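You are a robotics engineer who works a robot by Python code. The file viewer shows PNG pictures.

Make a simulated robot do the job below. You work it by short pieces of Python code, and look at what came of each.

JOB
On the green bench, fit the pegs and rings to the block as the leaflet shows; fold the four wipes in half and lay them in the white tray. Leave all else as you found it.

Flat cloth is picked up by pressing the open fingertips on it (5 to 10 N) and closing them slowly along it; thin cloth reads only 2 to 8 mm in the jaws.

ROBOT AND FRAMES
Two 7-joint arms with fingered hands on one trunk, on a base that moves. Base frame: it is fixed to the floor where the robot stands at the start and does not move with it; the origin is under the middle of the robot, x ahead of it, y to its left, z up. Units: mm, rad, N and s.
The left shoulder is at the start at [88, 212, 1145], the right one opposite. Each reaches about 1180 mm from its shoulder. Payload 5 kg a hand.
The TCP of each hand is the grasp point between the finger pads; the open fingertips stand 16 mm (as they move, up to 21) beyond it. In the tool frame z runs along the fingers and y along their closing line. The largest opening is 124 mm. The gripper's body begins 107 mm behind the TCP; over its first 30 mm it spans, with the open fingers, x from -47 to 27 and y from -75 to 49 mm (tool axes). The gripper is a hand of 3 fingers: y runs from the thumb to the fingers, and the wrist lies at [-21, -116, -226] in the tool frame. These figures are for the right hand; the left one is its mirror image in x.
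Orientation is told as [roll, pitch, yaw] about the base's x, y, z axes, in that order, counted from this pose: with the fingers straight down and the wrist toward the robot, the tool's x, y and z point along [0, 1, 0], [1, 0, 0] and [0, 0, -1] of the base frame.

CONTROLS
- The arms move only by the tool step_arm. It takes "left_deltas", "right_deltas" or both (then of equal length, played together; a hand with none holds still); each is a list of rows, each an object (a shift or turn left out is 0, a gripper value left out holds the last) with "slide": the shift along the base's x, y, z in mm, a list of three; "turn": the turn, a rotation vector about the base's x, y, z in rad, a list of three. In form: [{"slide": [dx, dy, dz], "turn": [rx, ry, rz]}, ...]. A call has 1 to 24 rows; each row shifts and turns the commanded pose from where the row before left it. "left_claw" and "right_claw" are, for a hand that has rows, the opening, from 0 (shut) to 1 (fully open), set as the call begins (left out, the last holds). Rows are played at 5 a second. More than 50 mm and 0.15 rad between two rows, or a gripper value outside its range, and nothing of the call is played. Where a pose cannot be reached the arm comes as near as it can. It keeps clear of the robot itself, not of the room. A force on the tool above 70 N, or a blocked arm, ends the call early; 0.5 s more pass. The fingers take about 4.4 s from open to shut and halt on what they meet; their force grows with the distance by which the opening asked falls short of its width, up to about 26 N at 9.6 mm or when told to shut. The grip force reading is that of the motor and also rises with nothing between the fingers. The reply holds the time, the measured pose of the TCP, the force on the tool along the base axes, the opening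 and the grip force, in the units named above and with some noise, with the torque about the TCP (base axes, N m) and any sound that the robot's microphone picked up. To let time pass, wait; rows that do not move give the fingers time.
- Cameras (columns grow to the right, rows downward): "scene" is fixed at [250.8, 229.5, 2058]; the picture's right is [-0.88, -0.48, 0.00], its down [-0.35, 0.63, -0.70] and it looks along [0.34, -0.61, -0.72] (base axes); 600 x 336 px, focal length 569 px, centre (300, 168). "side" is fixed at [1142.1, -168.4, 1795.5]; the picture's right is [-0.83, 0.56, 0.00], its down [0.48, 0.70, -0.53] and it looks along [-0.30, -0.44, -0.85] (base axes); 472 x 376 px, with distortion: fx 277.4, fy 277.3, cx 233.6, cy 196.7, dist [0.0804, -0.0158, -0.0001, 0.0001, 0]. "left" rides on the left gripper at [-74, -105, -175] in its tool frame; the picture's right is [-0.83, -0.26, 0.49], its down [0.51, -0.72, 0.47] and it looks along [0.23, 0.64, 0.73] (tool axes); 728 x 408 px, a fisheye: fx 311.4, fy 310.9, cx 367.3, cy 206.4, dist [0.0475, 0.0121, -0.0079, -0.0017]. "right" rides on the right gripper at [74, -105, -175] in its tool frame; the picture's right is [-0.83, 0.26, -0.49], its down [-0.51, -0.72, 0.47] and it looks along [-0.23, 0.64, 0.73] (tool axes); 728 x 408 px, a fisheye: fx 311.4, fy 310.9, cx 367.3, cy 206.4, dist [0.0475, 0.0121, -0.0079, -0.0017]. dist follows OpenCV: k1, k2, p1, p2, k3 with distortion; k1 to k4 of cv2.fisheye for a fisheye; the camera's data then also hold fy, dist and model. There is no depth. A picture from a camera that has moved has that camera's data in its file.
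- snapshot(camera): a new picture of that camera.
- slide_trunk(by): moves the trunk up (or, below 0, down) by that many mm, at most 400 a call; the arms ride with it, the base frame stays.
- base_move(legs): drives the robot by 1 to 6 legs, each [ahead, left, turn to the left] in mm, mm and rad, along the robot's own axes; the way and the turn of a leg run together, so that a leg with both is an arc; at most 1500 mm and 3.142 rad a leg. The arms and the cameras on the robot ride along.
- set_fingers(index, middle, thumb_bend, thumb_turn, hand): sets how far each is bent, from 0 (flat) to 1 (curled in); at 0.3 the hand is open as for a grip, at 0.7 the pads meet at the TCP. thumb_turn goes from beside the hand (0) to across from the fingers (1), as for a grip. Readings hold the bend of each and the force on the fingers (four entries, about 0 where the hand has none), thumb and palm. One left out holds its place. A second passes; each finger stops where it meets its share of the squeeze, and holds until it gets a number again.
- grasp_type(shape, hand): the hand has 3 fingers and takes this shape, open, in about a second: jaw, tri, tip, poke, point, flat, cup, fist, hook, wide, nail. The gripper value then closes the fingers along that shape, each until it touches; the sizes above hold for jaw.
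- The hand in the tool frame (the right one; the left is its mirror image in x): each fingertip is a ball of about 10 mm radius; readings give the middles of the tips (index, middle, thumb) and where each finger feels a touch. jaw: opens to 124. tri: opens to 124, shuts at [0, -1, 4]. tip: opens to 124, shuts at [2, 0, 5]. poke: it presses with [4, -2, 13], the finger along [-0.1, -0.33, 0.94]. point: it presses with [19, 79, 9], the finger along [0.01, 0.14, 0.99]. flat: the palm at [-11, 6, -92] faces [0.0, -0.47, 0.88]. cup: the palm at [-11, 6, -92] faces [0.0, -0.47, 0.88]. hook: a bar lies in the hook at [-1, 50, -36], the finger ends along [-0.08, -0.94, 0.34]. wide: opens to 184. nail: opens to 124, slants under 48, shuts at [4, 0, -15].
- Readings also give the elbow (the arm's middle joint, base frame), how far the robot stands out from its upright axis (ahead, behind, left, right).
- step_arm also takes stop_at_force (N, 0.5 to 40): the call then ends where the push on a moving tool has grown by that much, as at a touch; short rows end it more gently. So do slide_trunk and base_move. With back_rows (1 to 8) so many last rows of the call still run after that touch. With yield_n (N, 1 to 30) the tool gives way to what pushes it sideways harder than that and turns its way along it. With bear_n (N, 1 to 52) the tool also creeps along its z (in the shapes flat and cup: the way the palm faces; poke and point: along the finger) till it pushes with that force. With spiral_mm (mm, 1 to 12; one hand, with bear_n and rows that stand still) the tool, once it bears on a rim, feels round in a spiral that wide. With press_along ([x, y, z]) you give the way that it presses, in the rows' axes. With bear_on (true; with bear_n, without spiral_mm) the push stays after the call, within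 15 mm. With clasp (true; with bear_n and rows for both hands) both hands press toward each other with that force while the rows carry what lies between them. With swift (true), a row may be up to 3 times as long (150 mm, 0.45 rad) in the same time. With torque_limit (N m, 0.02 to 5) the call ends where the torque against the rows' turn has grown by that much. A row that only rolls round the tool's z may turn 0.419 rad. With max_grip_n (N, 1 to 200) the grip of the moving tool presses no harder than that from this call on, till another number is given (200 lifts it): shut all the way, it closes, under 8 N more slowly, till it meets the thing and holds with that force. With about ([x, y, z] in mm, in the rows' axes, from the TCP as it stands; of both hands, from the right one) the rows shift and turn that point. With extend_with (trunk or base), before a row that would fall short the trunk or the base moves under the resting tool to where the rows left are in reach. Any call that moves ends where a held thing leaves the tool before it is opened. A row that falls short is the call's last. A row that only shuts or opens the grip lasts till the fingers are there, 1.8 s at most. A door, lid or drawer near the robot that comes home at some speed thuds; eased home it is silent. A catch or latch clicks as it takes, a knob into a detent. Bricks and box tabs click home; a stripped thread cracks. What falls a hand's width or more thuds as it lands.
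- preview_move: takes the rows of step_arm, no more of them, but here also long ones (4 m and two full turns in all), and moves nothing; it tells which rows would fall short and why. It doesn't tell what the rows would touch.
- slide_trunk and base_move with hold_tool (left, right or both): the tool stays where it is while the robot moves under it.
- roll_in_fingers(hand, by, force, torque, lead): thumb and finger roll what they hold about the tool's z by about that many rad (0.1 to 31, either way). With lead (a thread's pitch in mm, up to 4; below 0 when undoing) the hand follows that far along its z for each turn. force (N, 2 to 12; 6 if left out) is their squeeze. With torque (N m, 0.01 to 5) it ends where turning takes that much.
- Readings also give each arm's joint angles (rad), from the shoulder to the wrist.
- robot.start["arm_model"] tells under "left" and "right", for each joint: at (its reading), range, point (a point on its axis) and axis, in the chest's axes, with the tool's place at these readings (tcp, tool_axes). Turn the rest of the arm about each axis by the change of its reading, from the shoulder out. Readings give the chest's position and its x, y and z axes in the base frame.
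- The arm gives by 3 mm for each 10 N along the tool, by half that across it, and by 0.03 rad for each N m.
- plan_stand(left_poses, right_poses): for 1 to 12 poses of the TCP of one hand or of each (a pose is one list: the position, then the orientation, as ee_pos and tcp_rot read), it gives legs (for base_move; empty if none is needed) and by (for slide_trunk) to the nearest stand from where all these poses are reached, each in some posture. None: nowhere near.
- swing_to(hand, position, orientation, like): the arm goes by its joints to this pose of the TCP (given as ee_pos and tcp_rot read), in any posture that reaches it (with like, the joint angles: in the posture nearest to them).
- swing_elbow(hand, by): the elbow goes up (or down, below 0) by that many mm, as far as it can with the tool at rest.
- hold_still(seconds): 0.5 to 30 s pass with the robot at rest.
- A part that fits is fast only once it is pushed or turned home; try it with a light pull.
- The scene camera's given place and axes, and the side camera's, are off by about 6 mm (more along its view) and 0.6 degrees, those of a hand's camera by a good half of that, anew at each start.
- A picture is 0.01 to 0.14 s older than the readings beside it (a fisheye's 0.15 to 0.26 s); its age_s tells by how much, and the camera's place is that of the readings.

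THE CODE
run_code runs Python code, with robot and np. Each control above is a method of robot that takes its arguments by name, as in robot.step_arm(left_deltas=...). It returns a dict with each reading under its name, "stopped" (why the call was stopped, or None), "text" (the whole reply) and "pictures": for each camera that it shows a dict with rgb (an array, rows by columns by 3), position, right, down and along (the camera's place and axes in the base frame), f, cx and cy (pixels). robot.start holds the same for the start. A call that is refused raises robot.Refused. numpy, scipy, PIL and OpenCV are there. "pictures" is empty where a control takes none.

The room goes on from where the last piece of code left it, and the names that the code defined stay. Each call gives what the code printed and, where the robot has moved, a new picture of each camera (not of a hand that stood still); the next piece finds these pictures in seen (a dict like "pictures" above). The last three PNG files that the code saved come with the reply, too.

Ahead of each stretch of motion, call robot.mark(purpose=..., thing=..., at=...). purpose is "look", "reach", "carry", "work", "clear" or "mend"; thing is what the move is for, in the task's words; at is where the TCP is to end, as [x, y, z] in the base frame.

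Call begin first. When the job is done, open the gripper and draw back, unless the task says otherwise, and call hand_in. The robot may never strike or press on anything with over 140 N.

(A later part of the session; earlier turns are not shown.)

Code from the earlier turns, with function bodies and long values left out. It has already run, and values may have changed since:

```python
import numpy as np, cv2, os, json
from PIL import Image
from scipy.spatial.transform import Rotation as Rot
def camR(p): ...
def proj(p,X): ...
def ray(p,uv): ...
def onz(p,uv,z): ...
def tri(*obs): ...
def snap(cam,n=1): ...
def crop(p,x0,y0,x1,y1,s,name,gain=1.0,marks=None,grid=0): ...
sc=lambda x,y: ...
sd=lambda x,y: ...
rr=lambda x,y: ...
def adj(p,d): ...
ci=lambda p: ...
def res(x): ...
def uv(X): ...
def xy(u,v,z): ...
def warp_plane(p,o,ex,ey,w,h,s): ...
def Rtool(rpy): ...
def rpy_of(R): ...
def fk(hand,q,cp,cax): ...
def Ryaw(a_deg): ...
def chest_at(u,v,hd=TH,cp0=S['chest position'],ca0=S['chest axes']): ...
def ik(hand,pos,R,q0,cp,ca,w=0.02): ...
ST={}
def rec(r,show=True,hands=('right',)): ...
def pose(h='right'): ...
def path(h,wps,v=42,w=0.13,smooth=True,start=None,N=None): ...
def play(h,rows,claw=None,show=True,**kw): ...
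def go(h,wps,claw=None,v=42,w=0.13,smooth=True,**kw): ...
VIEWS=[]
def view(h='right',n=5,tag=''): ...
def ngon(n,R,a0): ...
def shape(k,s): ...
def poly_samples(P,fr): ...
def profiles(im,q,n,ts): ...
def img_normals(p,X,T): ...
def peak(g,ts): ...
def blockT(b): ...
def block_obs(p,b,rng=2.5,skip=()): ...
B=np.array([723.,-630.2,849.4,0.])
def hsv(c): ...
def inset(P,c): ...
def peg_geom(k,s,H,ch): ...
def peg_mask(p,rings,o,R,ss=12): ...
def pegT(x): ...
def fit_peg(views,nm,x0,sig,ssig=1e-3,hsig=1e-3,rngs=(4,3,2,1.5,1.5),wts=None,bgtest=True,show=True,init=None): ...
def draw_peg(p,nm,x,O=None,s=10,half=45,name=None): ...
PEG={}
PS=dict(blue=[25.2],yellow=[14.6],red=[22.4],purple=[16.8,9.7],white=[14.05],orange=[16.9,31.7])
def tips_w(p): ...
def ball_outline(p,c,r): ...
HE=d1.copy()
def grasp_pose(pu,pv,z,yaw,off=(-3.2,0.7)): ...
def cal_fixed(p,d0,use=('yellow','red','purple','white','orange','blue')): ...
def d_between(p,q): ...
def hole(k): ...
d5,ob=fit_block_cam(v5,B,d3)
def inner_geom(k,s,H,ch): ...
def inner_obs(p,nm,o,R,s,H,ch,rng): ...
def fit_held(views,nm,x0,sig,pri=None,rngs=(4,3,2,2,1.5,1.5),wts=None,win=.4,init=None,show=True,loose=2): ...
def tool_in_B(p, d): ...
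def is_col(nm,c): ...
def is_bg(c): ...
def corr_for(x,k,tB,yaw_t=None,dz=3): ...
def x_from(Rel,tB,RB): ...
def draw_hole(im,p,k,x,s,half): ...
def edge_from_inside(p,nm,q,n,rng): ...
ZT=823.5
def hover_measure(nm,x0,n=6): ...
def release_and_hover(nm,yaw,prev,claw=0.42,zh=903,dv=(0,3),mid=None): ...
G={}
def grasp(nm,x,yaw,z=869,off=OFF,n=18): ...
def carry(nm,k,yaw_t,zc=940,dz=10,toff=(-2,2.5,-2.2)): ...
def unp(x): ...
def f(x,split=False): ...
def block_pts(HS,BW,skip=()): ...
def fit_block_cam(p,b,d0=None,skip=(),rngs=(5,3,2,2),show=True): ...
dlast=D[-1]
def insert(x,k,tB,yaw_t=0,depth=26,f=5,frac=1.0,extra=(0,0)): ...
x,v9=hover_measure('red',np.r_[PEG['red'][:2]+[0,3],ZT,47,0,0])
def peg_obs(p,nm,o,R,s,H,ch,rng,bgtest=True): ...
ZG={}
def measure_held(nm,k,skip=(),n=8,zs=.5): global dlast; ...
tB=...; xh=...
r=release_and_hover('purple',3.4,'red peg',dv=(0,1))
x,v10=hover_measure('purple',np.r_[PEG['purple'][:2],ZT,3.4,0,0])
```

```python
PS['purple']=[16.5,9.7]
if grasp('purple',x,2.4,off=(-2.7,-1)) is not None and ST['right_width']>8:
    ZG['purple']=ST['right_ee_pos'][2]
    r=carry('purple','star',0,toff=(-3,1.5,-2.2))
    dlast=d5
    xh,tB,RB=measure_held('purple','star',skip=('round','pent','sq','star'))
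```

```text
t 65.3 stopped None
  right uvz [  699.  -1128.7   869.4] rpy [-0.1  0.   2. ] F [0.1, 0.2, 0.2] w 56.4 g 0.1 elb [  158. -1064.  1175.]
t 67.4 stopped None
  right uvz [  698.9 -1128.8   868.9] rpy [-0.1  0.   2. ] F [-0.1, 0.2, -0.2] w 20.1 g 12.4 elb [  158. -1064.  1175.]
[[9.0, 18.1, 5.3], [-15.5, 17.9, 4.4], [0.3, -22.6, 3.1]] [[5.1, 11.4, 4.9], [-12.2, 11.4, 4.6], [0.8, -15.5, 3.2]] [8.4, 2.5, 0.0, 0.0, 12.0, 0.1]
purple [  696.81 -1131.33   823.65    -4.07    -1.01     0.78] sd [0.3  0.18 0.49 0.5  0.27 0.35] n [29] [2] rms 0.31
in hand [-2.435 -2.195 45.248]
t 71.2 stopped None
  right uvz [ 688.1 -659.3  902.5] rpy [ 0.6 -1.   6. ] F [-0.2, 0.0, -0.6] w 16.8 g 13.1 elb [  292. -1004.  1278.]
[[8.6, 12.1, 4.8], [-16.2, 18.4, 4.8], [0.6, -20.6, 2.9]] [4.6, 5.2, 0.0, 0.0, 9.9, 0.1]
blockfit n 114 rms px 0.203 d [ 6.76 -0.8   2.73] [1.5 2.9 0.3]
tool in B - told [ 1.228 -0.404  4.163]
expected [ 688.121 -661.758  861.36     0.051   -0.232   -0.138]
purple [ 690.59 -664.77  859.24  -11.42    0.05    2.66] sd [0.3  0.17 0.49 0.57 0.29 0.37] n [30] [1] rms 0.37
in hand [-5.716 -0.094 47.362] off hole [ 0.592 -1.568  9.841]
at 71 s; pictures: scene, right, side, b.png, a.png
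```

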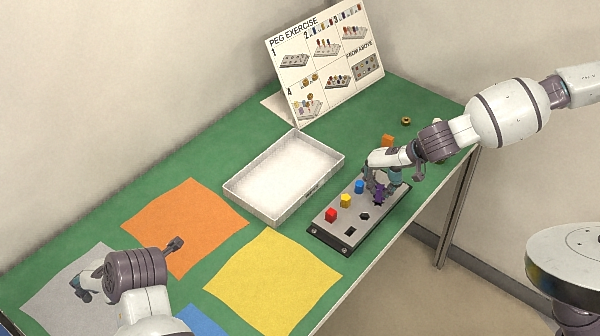

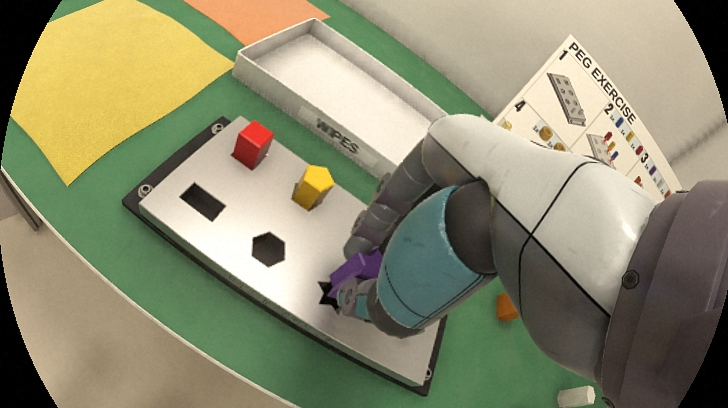

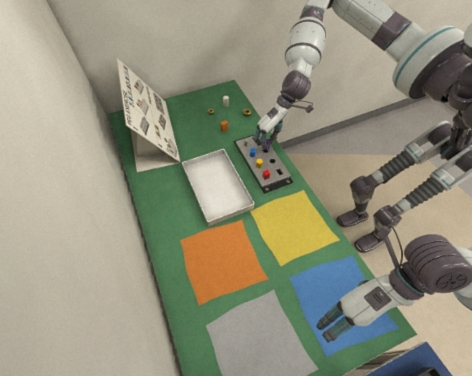

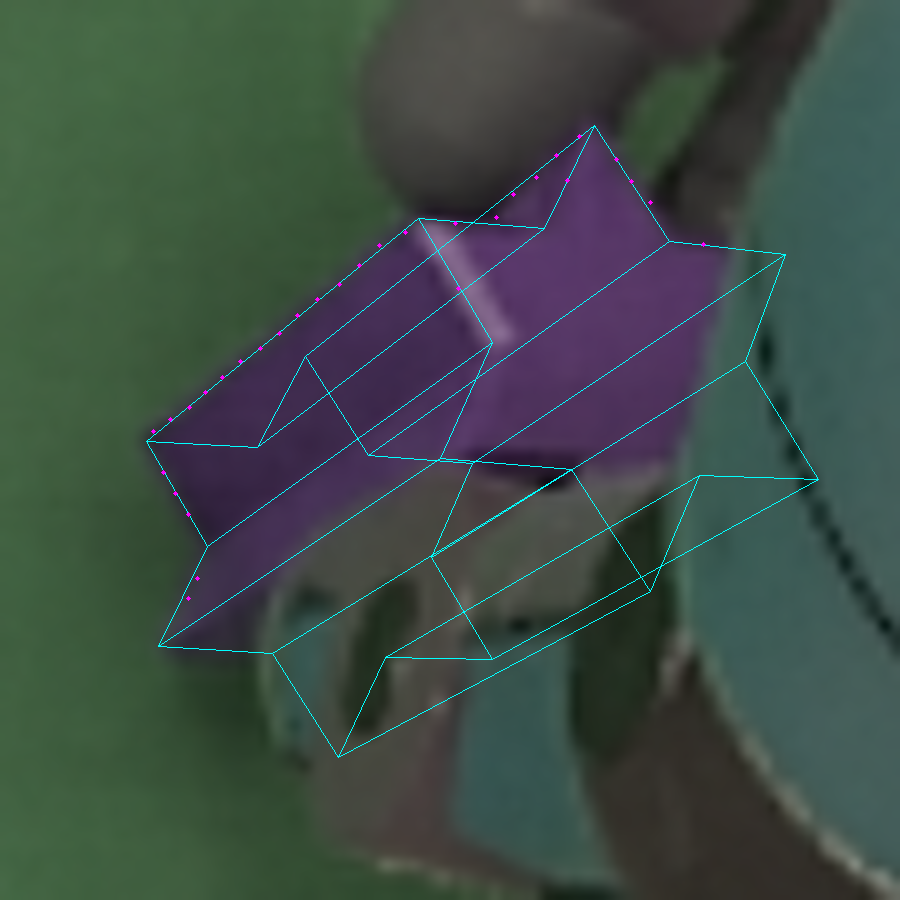

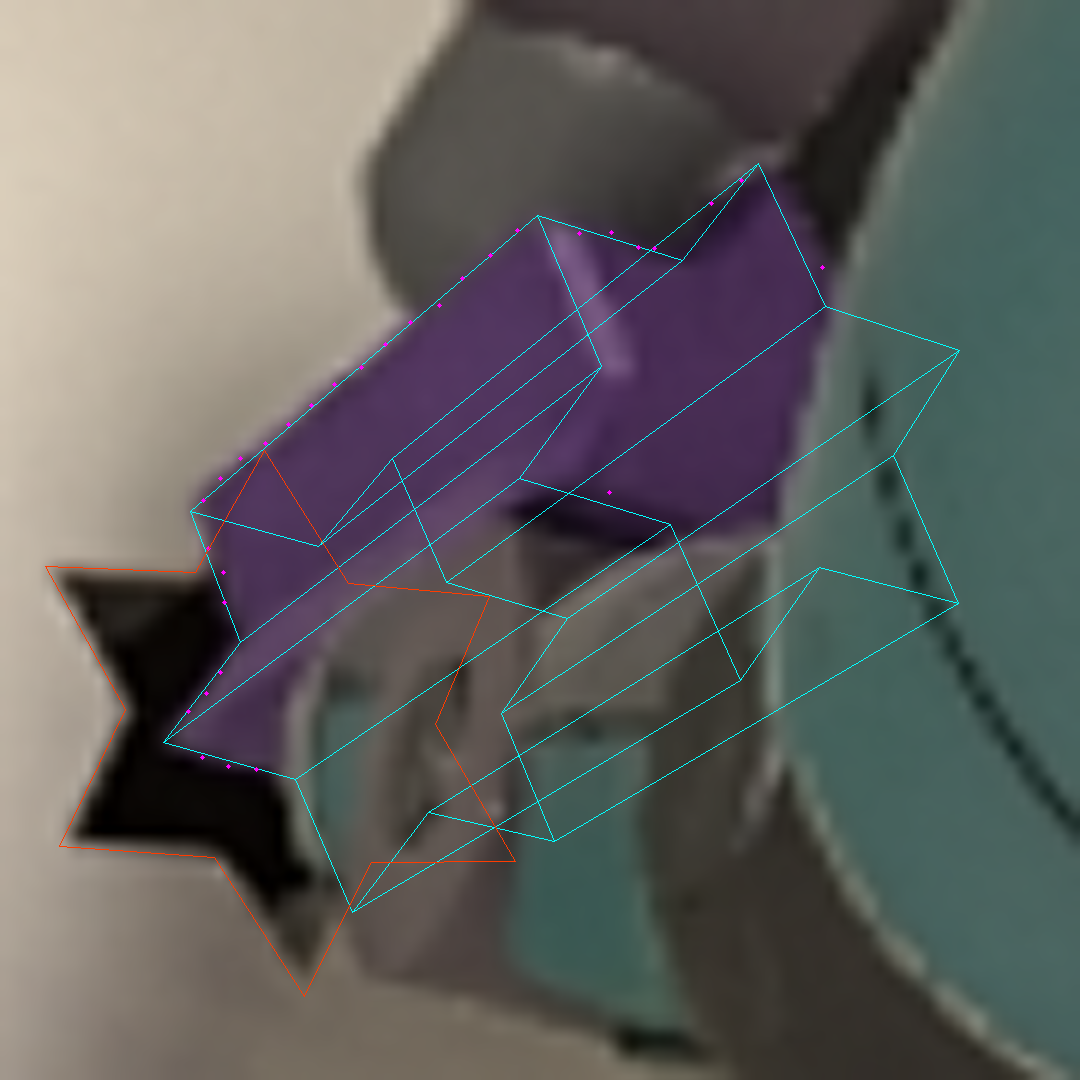

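```python
robot.mark(purpose='work',thing='purple peg',at=list(hole('star')+[0,0,26]))
o,R=pegT(xh); G['purple']=(RB.T@(o-tB),RB.T@R)
xc=xh.copy(); xc[4:6]*=.7
dp,M=corr_for(xc,'star',tB,0,dz=4); p,R=pose()
r=go('right',[(p+dp,M@R,4)],w=.07)
print(r['right_fingertips'])
xh,tB,RB=measure_held('purple','star',skip=('round','pent','sq','star'))
```

```text
t 72.5 stopped None
  right uvz [ 685.2 -658.5  896.4] rpy [ 0.7 -3.  17.4] F [0.0, -0.1, -0.1] w 16.8 g 12.7 elb [  276. -1013.  1269.]
[[8.6, 12.1, 4.8], [-16.2, 18.4, 4.8], [0.6, -20.6, 2.9]]
blockfit n 122 rms px 0.224 d [5.59 0.51 3.8 ] [-2.6 -0.2  0.6]
tool in B - told [ 1.542 -0.159  2.835]
expected [ 690.792 -662.87   851.88     0.032    0.183    0.432]
purple [ 689.97 -662.8   853.28    0.77    0.61    1.7 ] sd [0.37 0.15 0.48 0.82 0.29 0.43] n [30] [2] rms 0.43
in hand [-5.381 -0.775 45.928] off hole [-0.03   0.404  3.877]
at 73 s; pictures: scene, right, side, a.png
```

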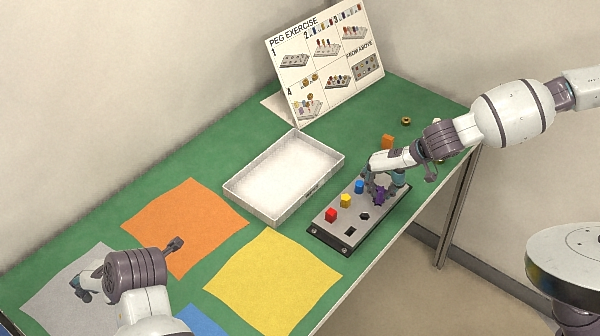

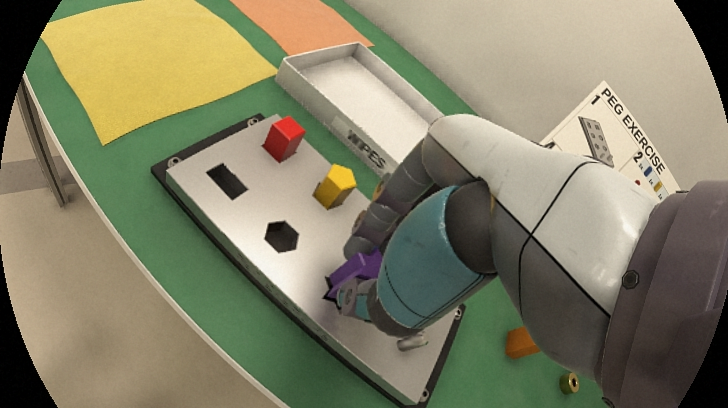

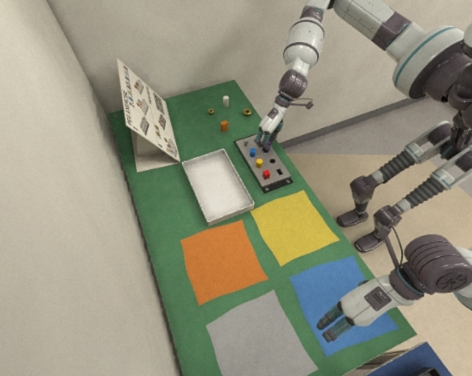

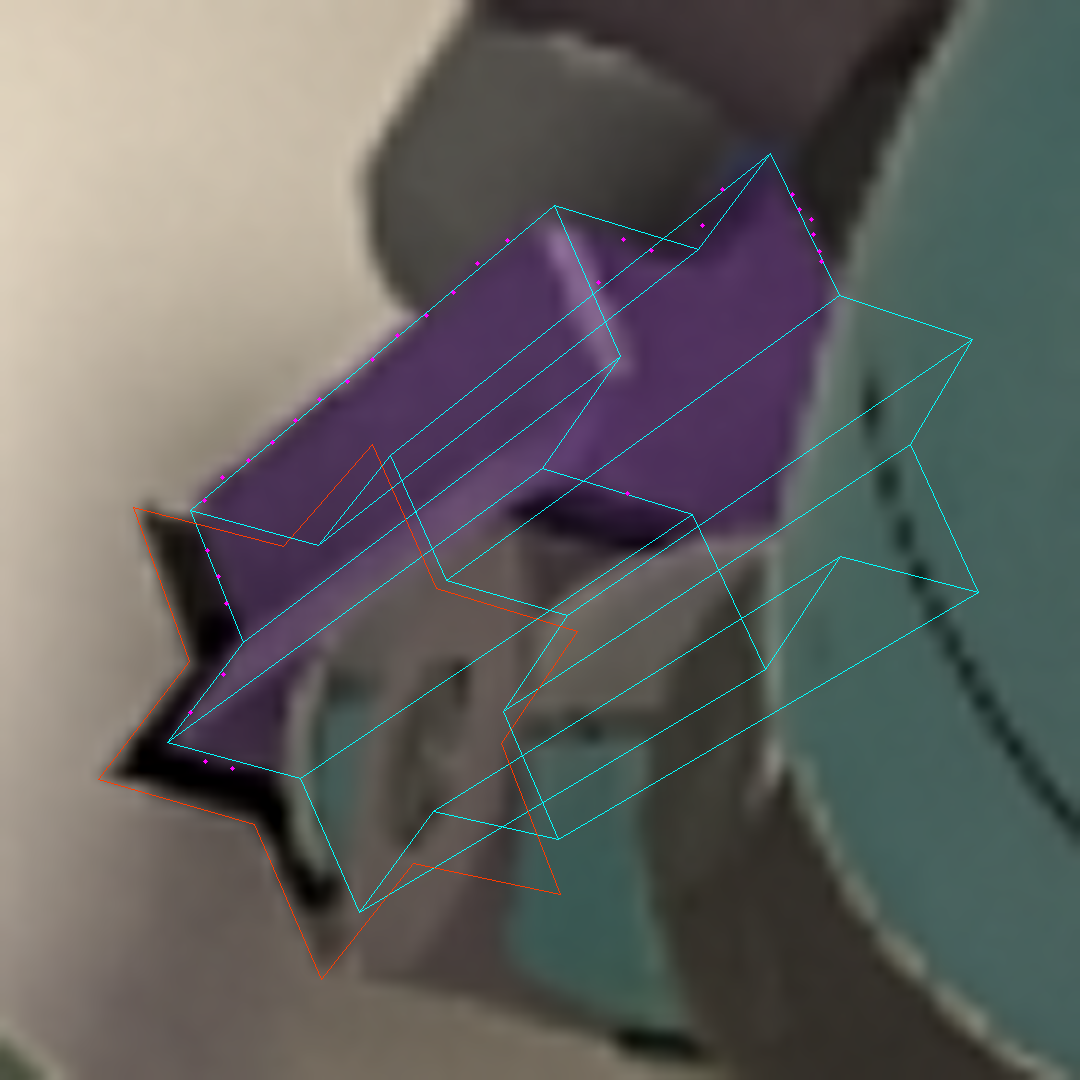

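```python
robot.mark(purpose='work',thing='purple peg',at=list(hole('star')+[0,0,26]))
r=play('right',[dict(slide=list(xy(-.1,-.3,-1.5)))]+[dict(slide=[0,0,-4.3])]*6,stop_at_force=5)
print('above pick height',ST['right_ee_pos'][2]-ZG['purple'],r['right_ft_torque'],r['right_fingertips'])
```

```text
t 74.8 stopped stopped in row 7 (right hand): the force on the tool changed by as much as was asked; the commanded pose now lies on the row's line, as far along as the tool got
  right uvz [ 685.8 -658.1  872.6] rpy [ 0.7 -3.  17.3] F [0.6, -0.5, 0.9] w 16.8 g 18.0 elb [  285. -1011.  1261.]
STOPPED stopped in row 7 (right hand): the force on the tool changed by as much as was asked; the commanded pose now lies on the row's line, as far along as the tool got
above pick height 3.7000000000000455 [0.02, 0.02, 0.01] [[9.4, 12.9, 4.7], [-16.7, 19.0, 3.6], [-0.7, -18.6, 2.7]]
at 75 s; pictures: scene, right, side
```

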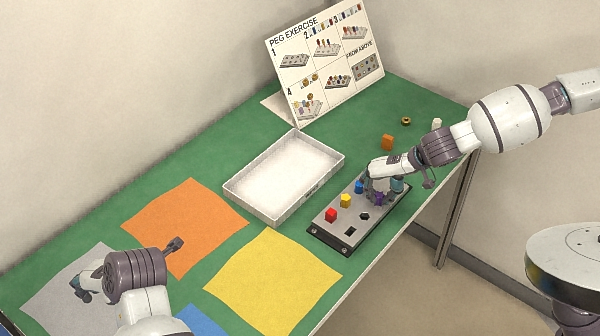

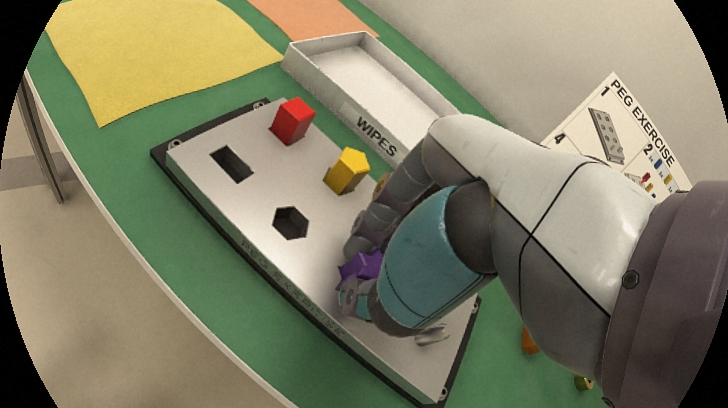

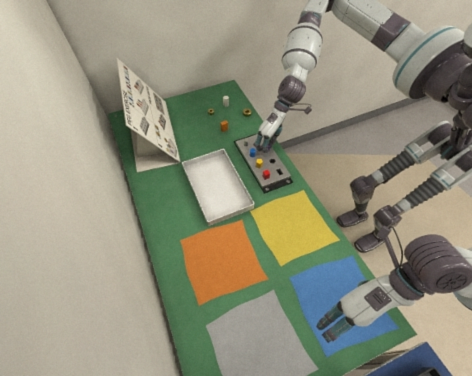

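```python
xw,O=fit_held([adj(v10,HE)],'white',np.r_[PEG['white'][:2]+[3,-2],ZT,5,0,0],[10,10,1e-3,8,1e-3,1e-3],rngs=(8,6,4,3,2,1.5,1.5),loose=0)
PEG['white'][:2]=xw[:2]
OFF=(-3.5,-.5)
r=release_and_hover('white',float(xw[3]),'purple peg',claw=0.36,dv=(-1,1))
x,v11=hover_measure('white',xw)
x_,_=fit_peg([adj(v11,HE)],'white',x[:6],[10,10,1,8,1e-3,1e-3],ssig=1,hsig=.5,rngs=(2,2,1.5))
```

```text
white [  726.6  -1041.35   823.5      6.95     0.       0.  ] sd [0.08 0.06 0.   0.76 0.   0.  ] n [47] [16] rms 0.36
t 80.4 stopped None
  right uvz [  725.7 -1037.    902.3] rpy [0.  0.3 7.1] F [0.3, 0.1, -0.3] w 56.7 g 0.0 elb [  176. -1059.  1196.]
white [  725.77 -1041.35   823.5      6.64     0.       0.  ] sd [0.07 0.04 0.   0.34 0.   0.  ] n [70] [17] rms 0.23
white [  725.6  -1041.27   823.81     6.6      0.       0.  ] sd [0.28 0.14 0.52 0.34 0.   0.  ] n [70] [17] rms 0.24
white [  725.77 -1041.38   823.49     6.48     0.       0.      14.09    49.98] sd [0.44 0.25 0.95 0.29 0.   0.   0.08 0.28] n [70] rms 0.23
at 80 s; pictures: scene, right, side, a.png
```

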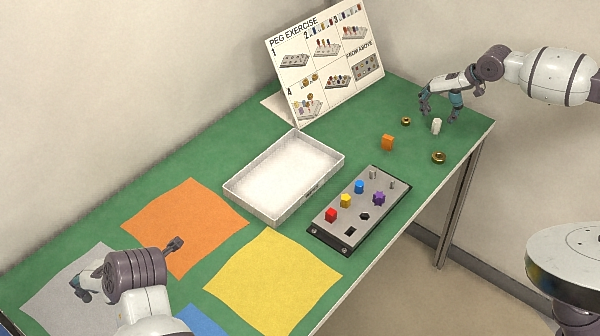

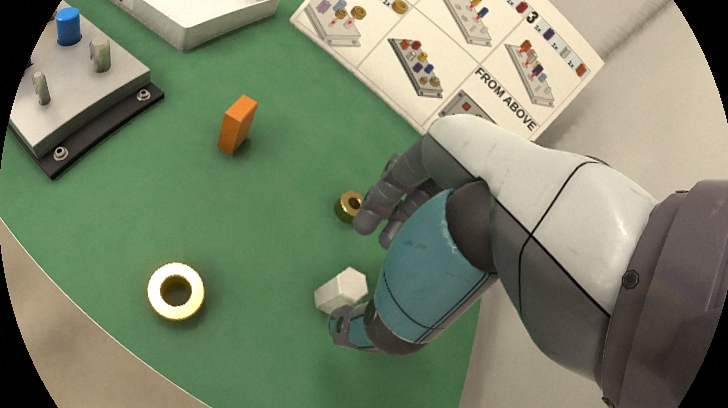

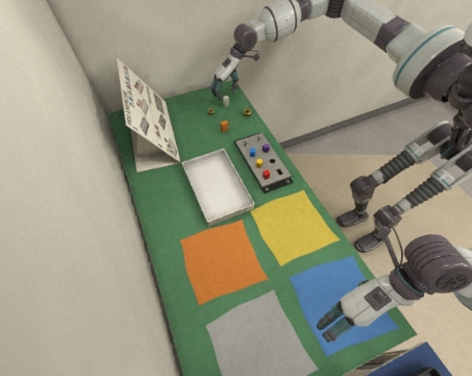

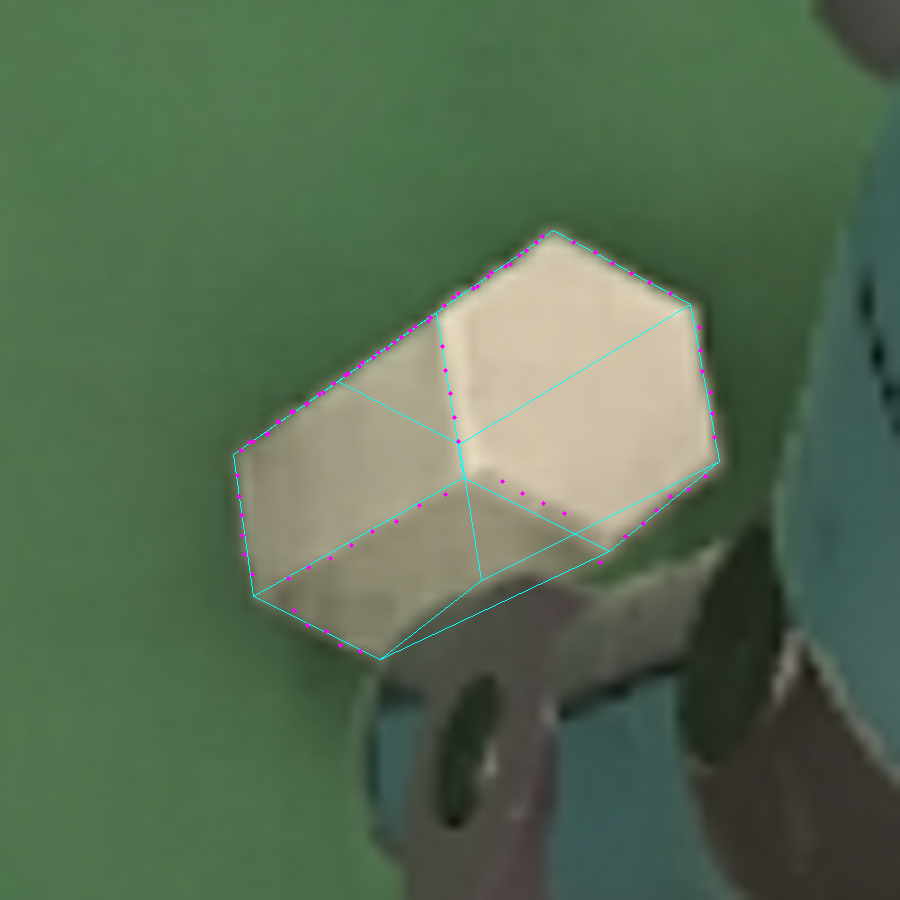

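```python
if grasp('white',x,6.6,off=(-3.5,-.5)) is not None and ST['right_width']>8:
    ZG['white']=ST['right_ee_pos'][2]
    r=carry('white','hex',0,toff=(-3,1.0,-2.2))
    xh,tB,RB=measure_held('white','hex',skip=('round','pent','sq','star','hex'))
    crop(VIEWS[-1],300,235,400,325,11,'c.png')
```

```text
t 82.0 stopped None
  right uvz [  725.6 -1037.    869.3] rpy [-0.2 -0.4  6.5] F [-0.1, 0.3, 0.2] w 56.7 g 0.2 elb [  179. -1058.  1192.]
t 85.3 stopped None
  right uvz [  725.6 -1037.    869.5] rpy [-0.2 -0.4  6.5] F [-0.3, -0.3, 0.0] w 15.6 g 13.3 elb [  179. -1058.  1192.]
[[8.9, 9.9, 4.3], [-15.6, 16.7, 5.1], [0.2, -20.2, 2.2]] [[3.5, 5.3, 3.3], [-13.2, 10.0, 3.9], [-1.0, -12.1, 2.5]] [4.6, 4.8, 0.0, 0.1, 9.6, 0.0]
white [  725.95 -1042.83   823.57    -3.89     1.4     -0.01] sd [0.37 0.21 0.49 1.54 0.34 0.52] n [21] [4] rms 0.34
in hand [-5.69  -0.632 45.949]
t 89.2 stopped None
  right uvz [ 686.4 -589.7  902.5] rpy [-1.6 -0.1 10.3] F [0.3, -0.1, -0.5] w 13.8 g 18.5 elb [ 347. -956. 1316.]
[[7.2, 8.9, 3.8], [-15.6, 16.7, 5.1], [0.8, -20.3, 2.4]] [8.4, 9.6, 0.0, 0.1, 16.6, 0.0]
blockfit n 89 rms px 0.212 d [ 6.88 -0.75  3.4 ] [0.6 2.2 1.8]
tool in B - told [ 1.983 -0.409  3.879]
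expected [ 689.138 -597.042  860.61     0.114   -0.088    0.12 ]
white [ 689.58 -597.89  858.31   -4.13    2.82   -0.32] sd [0.49 0.26 0.5  1.91 1.65 2.91] n [9] [3] rms 0.15
in hand [-6.533 -0.354 48.279] off hole [-0.419 -0.685  8.905]
at 89 s; pictures: scene, right, side, b.png, a.png, c.png
```

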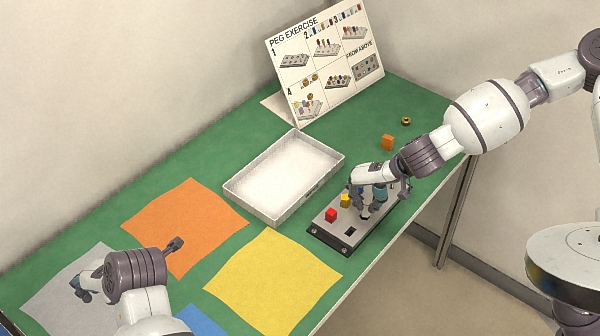

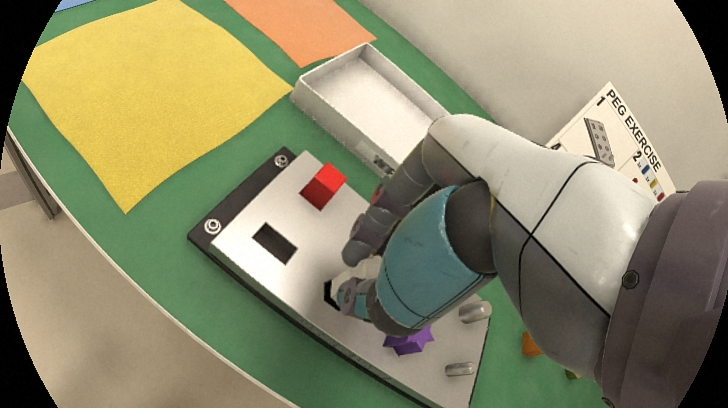

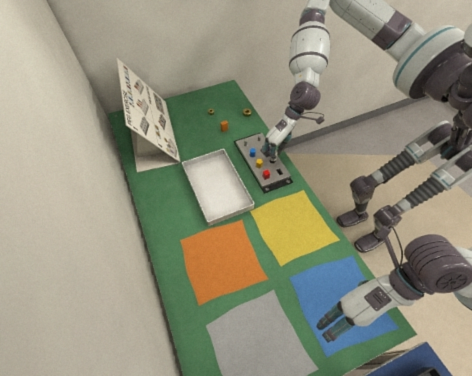

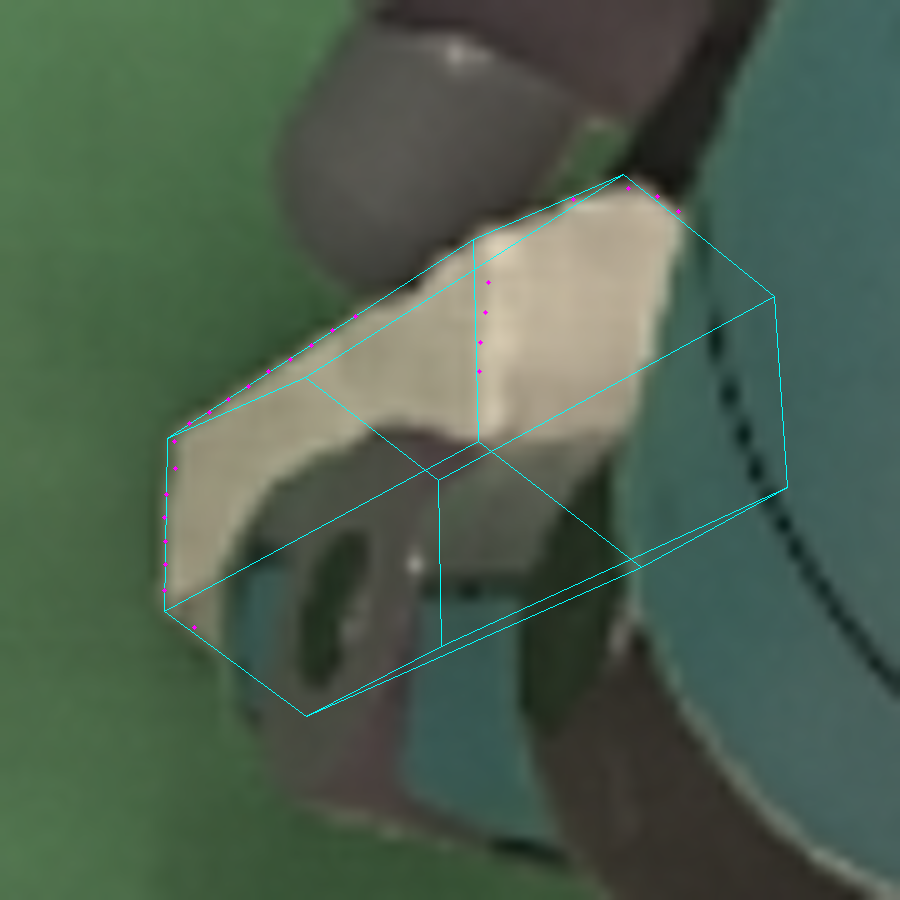

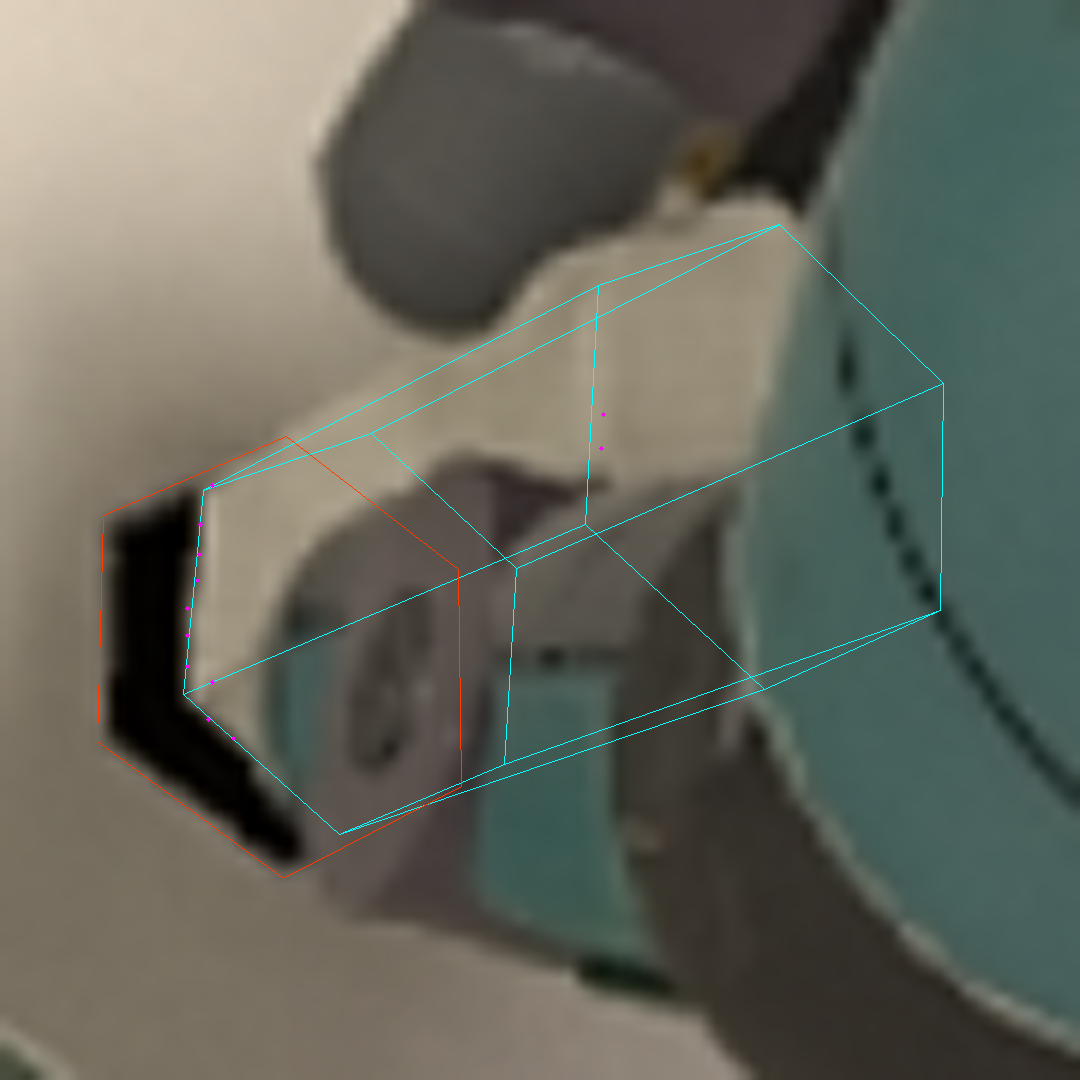

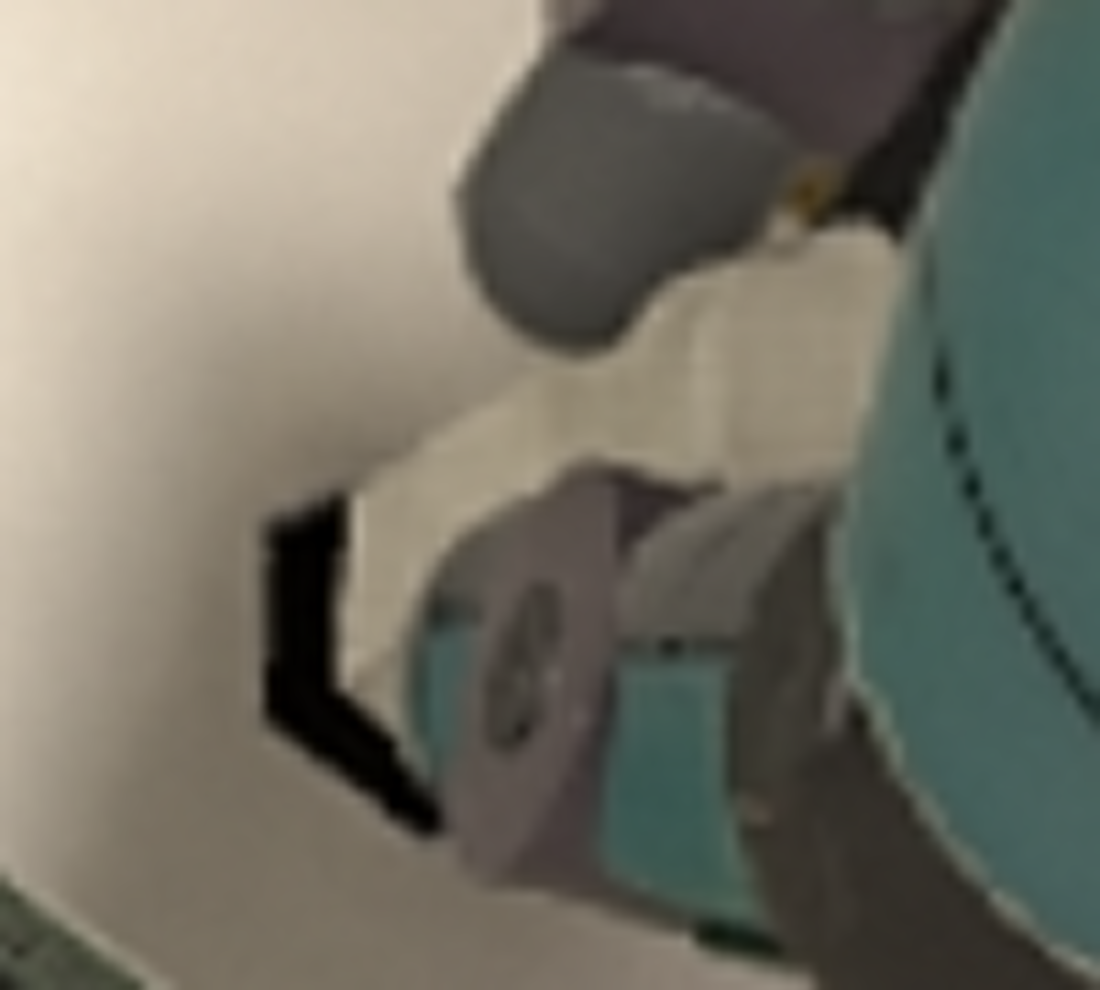

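```python
robot.mark(purpose='work',thing='white peg',at=list(hole('hex')+[0,0,26]))
xc=xh.copy(); xc[4:6]=[.7,.5]
dep=insert(xc,'hex',tB,0,frac=1,extra=(-.1,.3))
print('above pick height',ST['right_ee_pos'][2]-ZG['white'])
```

```text
shift [-0.7   1.44 -6.02] turn [-0.77 -0.39  4.13] 8
t 91.6 stopped stopped in row 8 (right hand): the force on the tool changed by as much as was asked; the commanded pose now lies on the row's line, as far along as the tool got
  right uvz [ 686.1 -589.3  874. ] rpy [-2.3 -0.5 14.8] F [0.8, -0.3, 1.0] w 14.1 g 17.7 elb [ 354. -957. 1302.]
STOPPED stopped in row 8 (right hand): the force on the tool changed by as much as was asked; the commanded pose now lies on the row's line, as far along as the tool got
foot below rim 19.5 [8.6, 10.1, 0.1, 0.0, 16.7, 0.1] [0.03, 0.01, 0.03]
above pick height 4.5
at 92 s; pictures: scene, right, side
```

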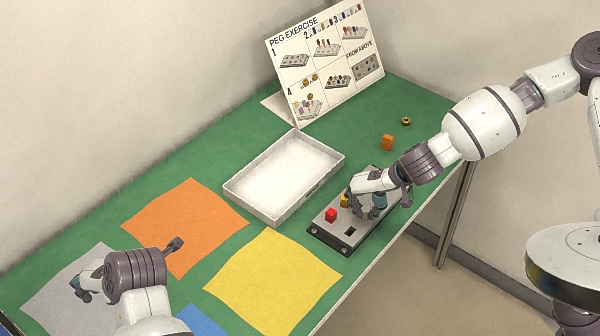

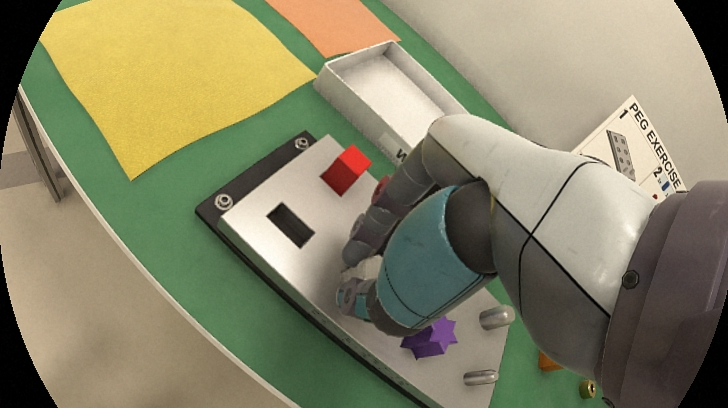

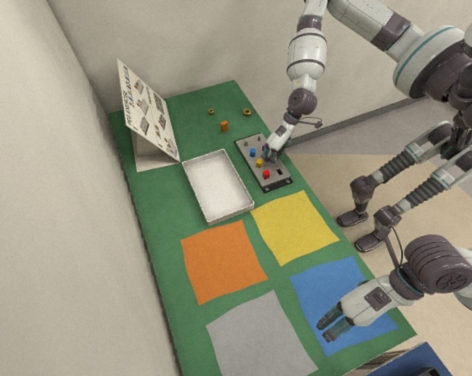

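```python
for p in (v9,v10,v11):
    xo,O=fit_held([adj(p,HE)],'orange',np.r_[802,-878,ZT,98,0,0],[10,10,1e-3,8,1e-3,1e-3],rngs=(8,6,4,3,2,1.5,1.5),loose=0)
xo,O=fit_peg([adj(v9,HE)],'orange',np.r_[803,-878,ZT,98,0,0],[10,10,.5,8,1e-3,1e-3],ssig=1,hsig=.5,rngs=(4,2,2,1.5))
def prev(h,wps):
    p,R=pose(h); rows=[]
    for q,Rq in wps:
        rows.append(dict(slide=[float(a) for a in q-p],turn=[float(a) for a in Rot.from_matrix(Rq@R.T).as_rotvec()])); p,R=q,Rq
    print(robot.preview_move(**{h+'_deltas':rows})['text'][:700])
p0,R0_=pose()
for a in (-82,98):
    prev('right',[(p0+[0,0,50],R0_),(xy(803,-878,925),Ryaw(a)),(xy(803,-878,869),Ryaw(a)),(xy(803,-878,940),Ryaw(a)),(xy(688,-527,940),Ryaw(0)),(xy(688,-527,872),Ryaw(0))])
```

```text
orange [ 803.8  -878.    823.5    97.11   -0.     -0.  ] sd [0.06 0.07 0.   0.47 0.   0.  ] n [51] [5] rms 0.22
orange [ 804.73 -877.97  823.5    97.92    0.      0.  ] sd [0.1  0.08 0.   0.34 0.   0.  ] n [63] [18] rms 0.2
orange [ 803.3  -879.07  823.5    98.62    0.      0.  ] sd [0.09 0.06 0.   0.25 0.   0.  ] n [58] [16] rms 0.22
orange [ 803.89 -878.22  823.4    97.37    0.     -0.     17.07   31.85   49.42] sd [0.11 0.18 0.49 0.39 0.   0.   0.18 0.11 0.35] n [49] rms 0.2
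every row is in reach
right fingertips at the last pose, as now bent (base frame): [[585.0, -642.0, 868.0], [588.0, -666.0, 867.0], [555.0, -644.0, 869.0]]
every row is in reach
right fingertips at the last pose, as now bent (base frame): [[585.0, -642.0, 868.0], [588.0, -666.0, 867.0], [555.0, -644.0, 869.0]]
at 92 s; pictures: scene, side
```

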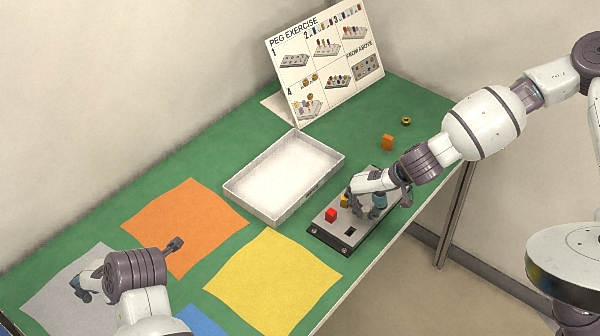

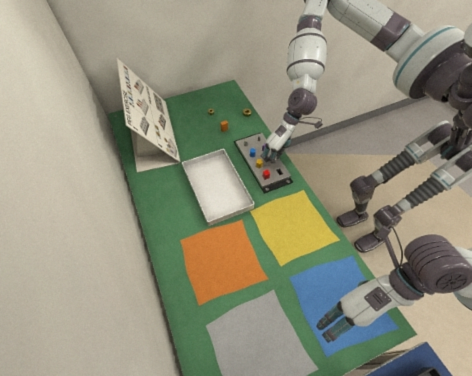

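```python
PS['orange']=[17.1,31.9]; PEG['orange'][:2]=[803.8,-878.2]
OFF=(-3,-2)
r=release_and_hover('orange',-82.3,'white peg',claw=0.35,dv=(0,0))
print(r['right_joint angles'])
x,v12=hover_measure('orange',np.r_[803.8,-878.2,ZT,-82.3,0,0])
```

```text
t 98.1 stopped None
  right uvz [ 808.4 -880.5  902.6] rpy [ -0.1   0.2 -82.4] F [-0.1, -0.2, 0.0] w 56.1 g 0.0 elb [ 394. -924. 1301.]
[-0.44, 2.323, 0.672, 1.55, 1.379, -1.415, 2.091]
orange [ 804.33 -878.35  823.5   -83.38   -0.     -0.  ] sd [0.06 0.11 0.   0.55 0.   0.  ] n [36] [14] rms 0.28
orange [ 804.03 -879.08  822.12  -83.18   -0.     -0.  ] sd [0.15 0.35 0.66 0.52 0.   0.  ] n [36] [14] rms 0.24
at 98 s; pictures: scene, right, side, a.png
```

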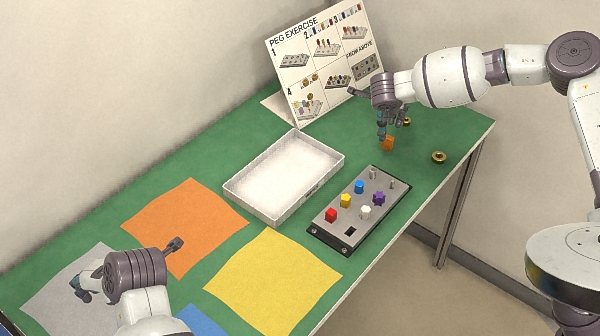

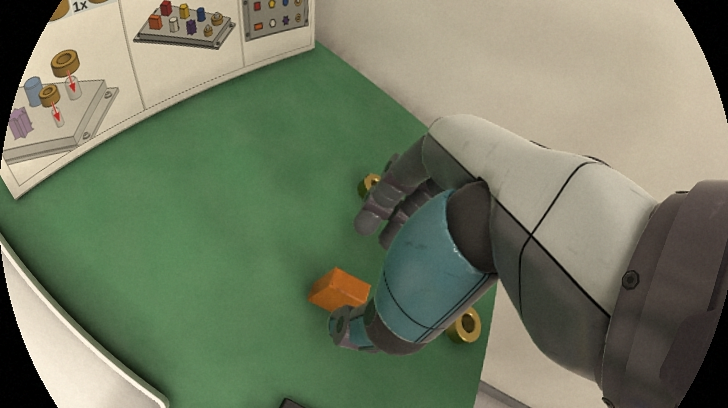

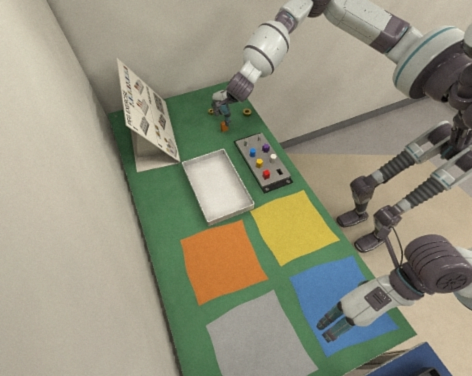

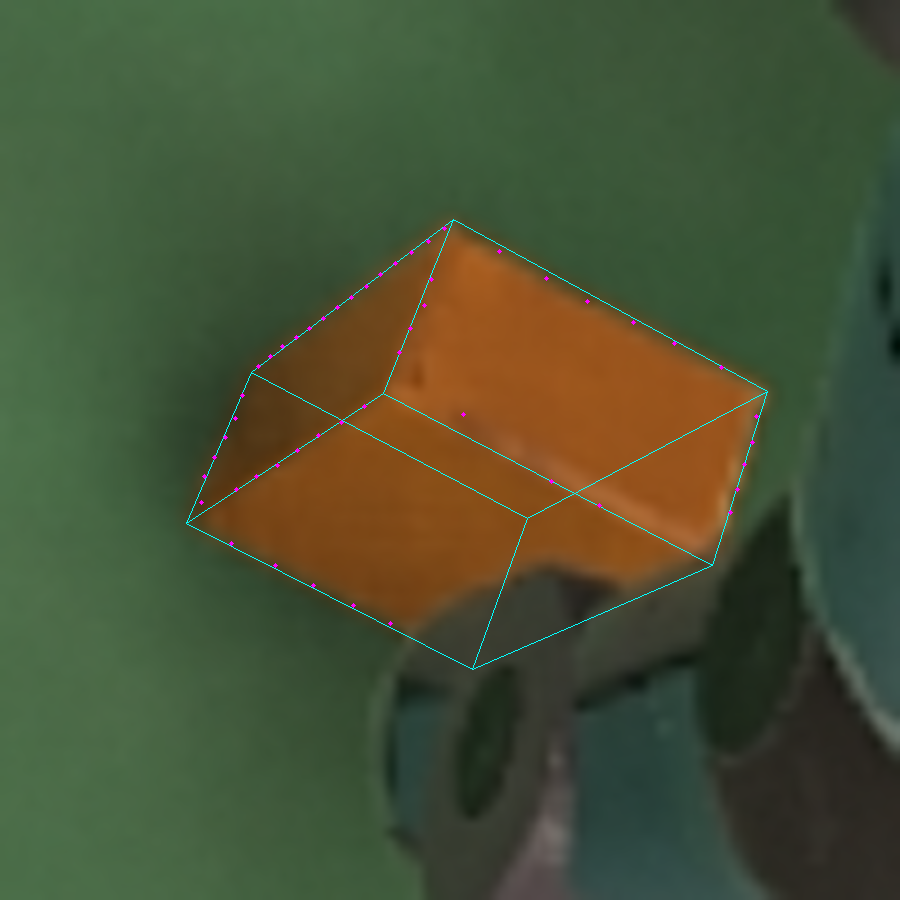

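```python
x[1]-=.4
if grasp('orange',x,-83,off=(-3,-2)) is not None and ST['right_width']>6:
    ZG['orange']=ST['right_ee_pos'][2]
    r=carry('orange','rect',0,toff=(-3,1.0,-2.2))
    xh,tB,RB=measure_held('orange','rect',skip=('round','pent','sq','star','hex'))
    crop(VIEWS[-1],200,200,460,408,4,'c.png')
```

```text
t 99.8 stopped None
  right uvz [ 806.9 -880.3  869. ] rpy [  0.2  -0.3 -82.9] F [0.0, -0.1, 0.1] w 56.1 g 0.0 elb [ 403. -922. 1288.]
t 102.9 stopped None
  right uvz [ 806.7 -880.3  869.3] rpy [  0.2  -0.3 -82.9] F [0.2, -0.3, -0.1] w 10.8 g 18.2 elb [ 403. -922. 1289.]
[[9.1, 11.6, 4.9], [-15.3, 12.8, 5.0], [-0.2, -19.3, 2.6]] [[9.3, 5.9, 5.4], [-15.8, 5.7, 4.5], [0.0, -11.2, 2.6]] [10.7, 6.2, 0.0, 0.0, 16.9, 0.0]
orange [ 803.41 -876.6   823.48  -83.13    0.71   -0.08] sd [0.14 0.29 0.49 0.68 0.33 0.24] n [27] [8] rms 0.34
in hand [-2.986 -4.357 45.784]
t 106.7 stopped None
  right uvz [ 690.5 -527.3  902.4] rpy [ 0.1 -1.  -0. ] F [0.0, -0.2, -0.4] w 10.8 g 17.7 elb [ 400. -902. 1332.]
[[9.1, 11.6, 4.9], [-15.3, 12.8, 5.0], [-0.2, -19.3, 2.6]] [10.4, 6.1, 0.0, 0.0, 16.6, 0.1]
blockfit n 76 rms px 0.164 d [ 5.4  -2.95  5.7 ] [ 9.6 -3.1  5. ]
tool in B - told [ 3.256 -0.931  2.546]
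expected [ 689.919 -531.544  859.136   -0.316   -0.442    0.33 ]
orange [ 690.44 -531.11  858.34   -1.18    1.02    1.1 ] sd [0.27 0.16 0.49 0.59 0.24 0.33] n [27] [14] rms 0.25
in hand [-2.544 -3.848 46.581] off hole [0.438 0.092 8.942]
at 107 s; pictures: scene, right, side, b.png, a.png, c.png
```

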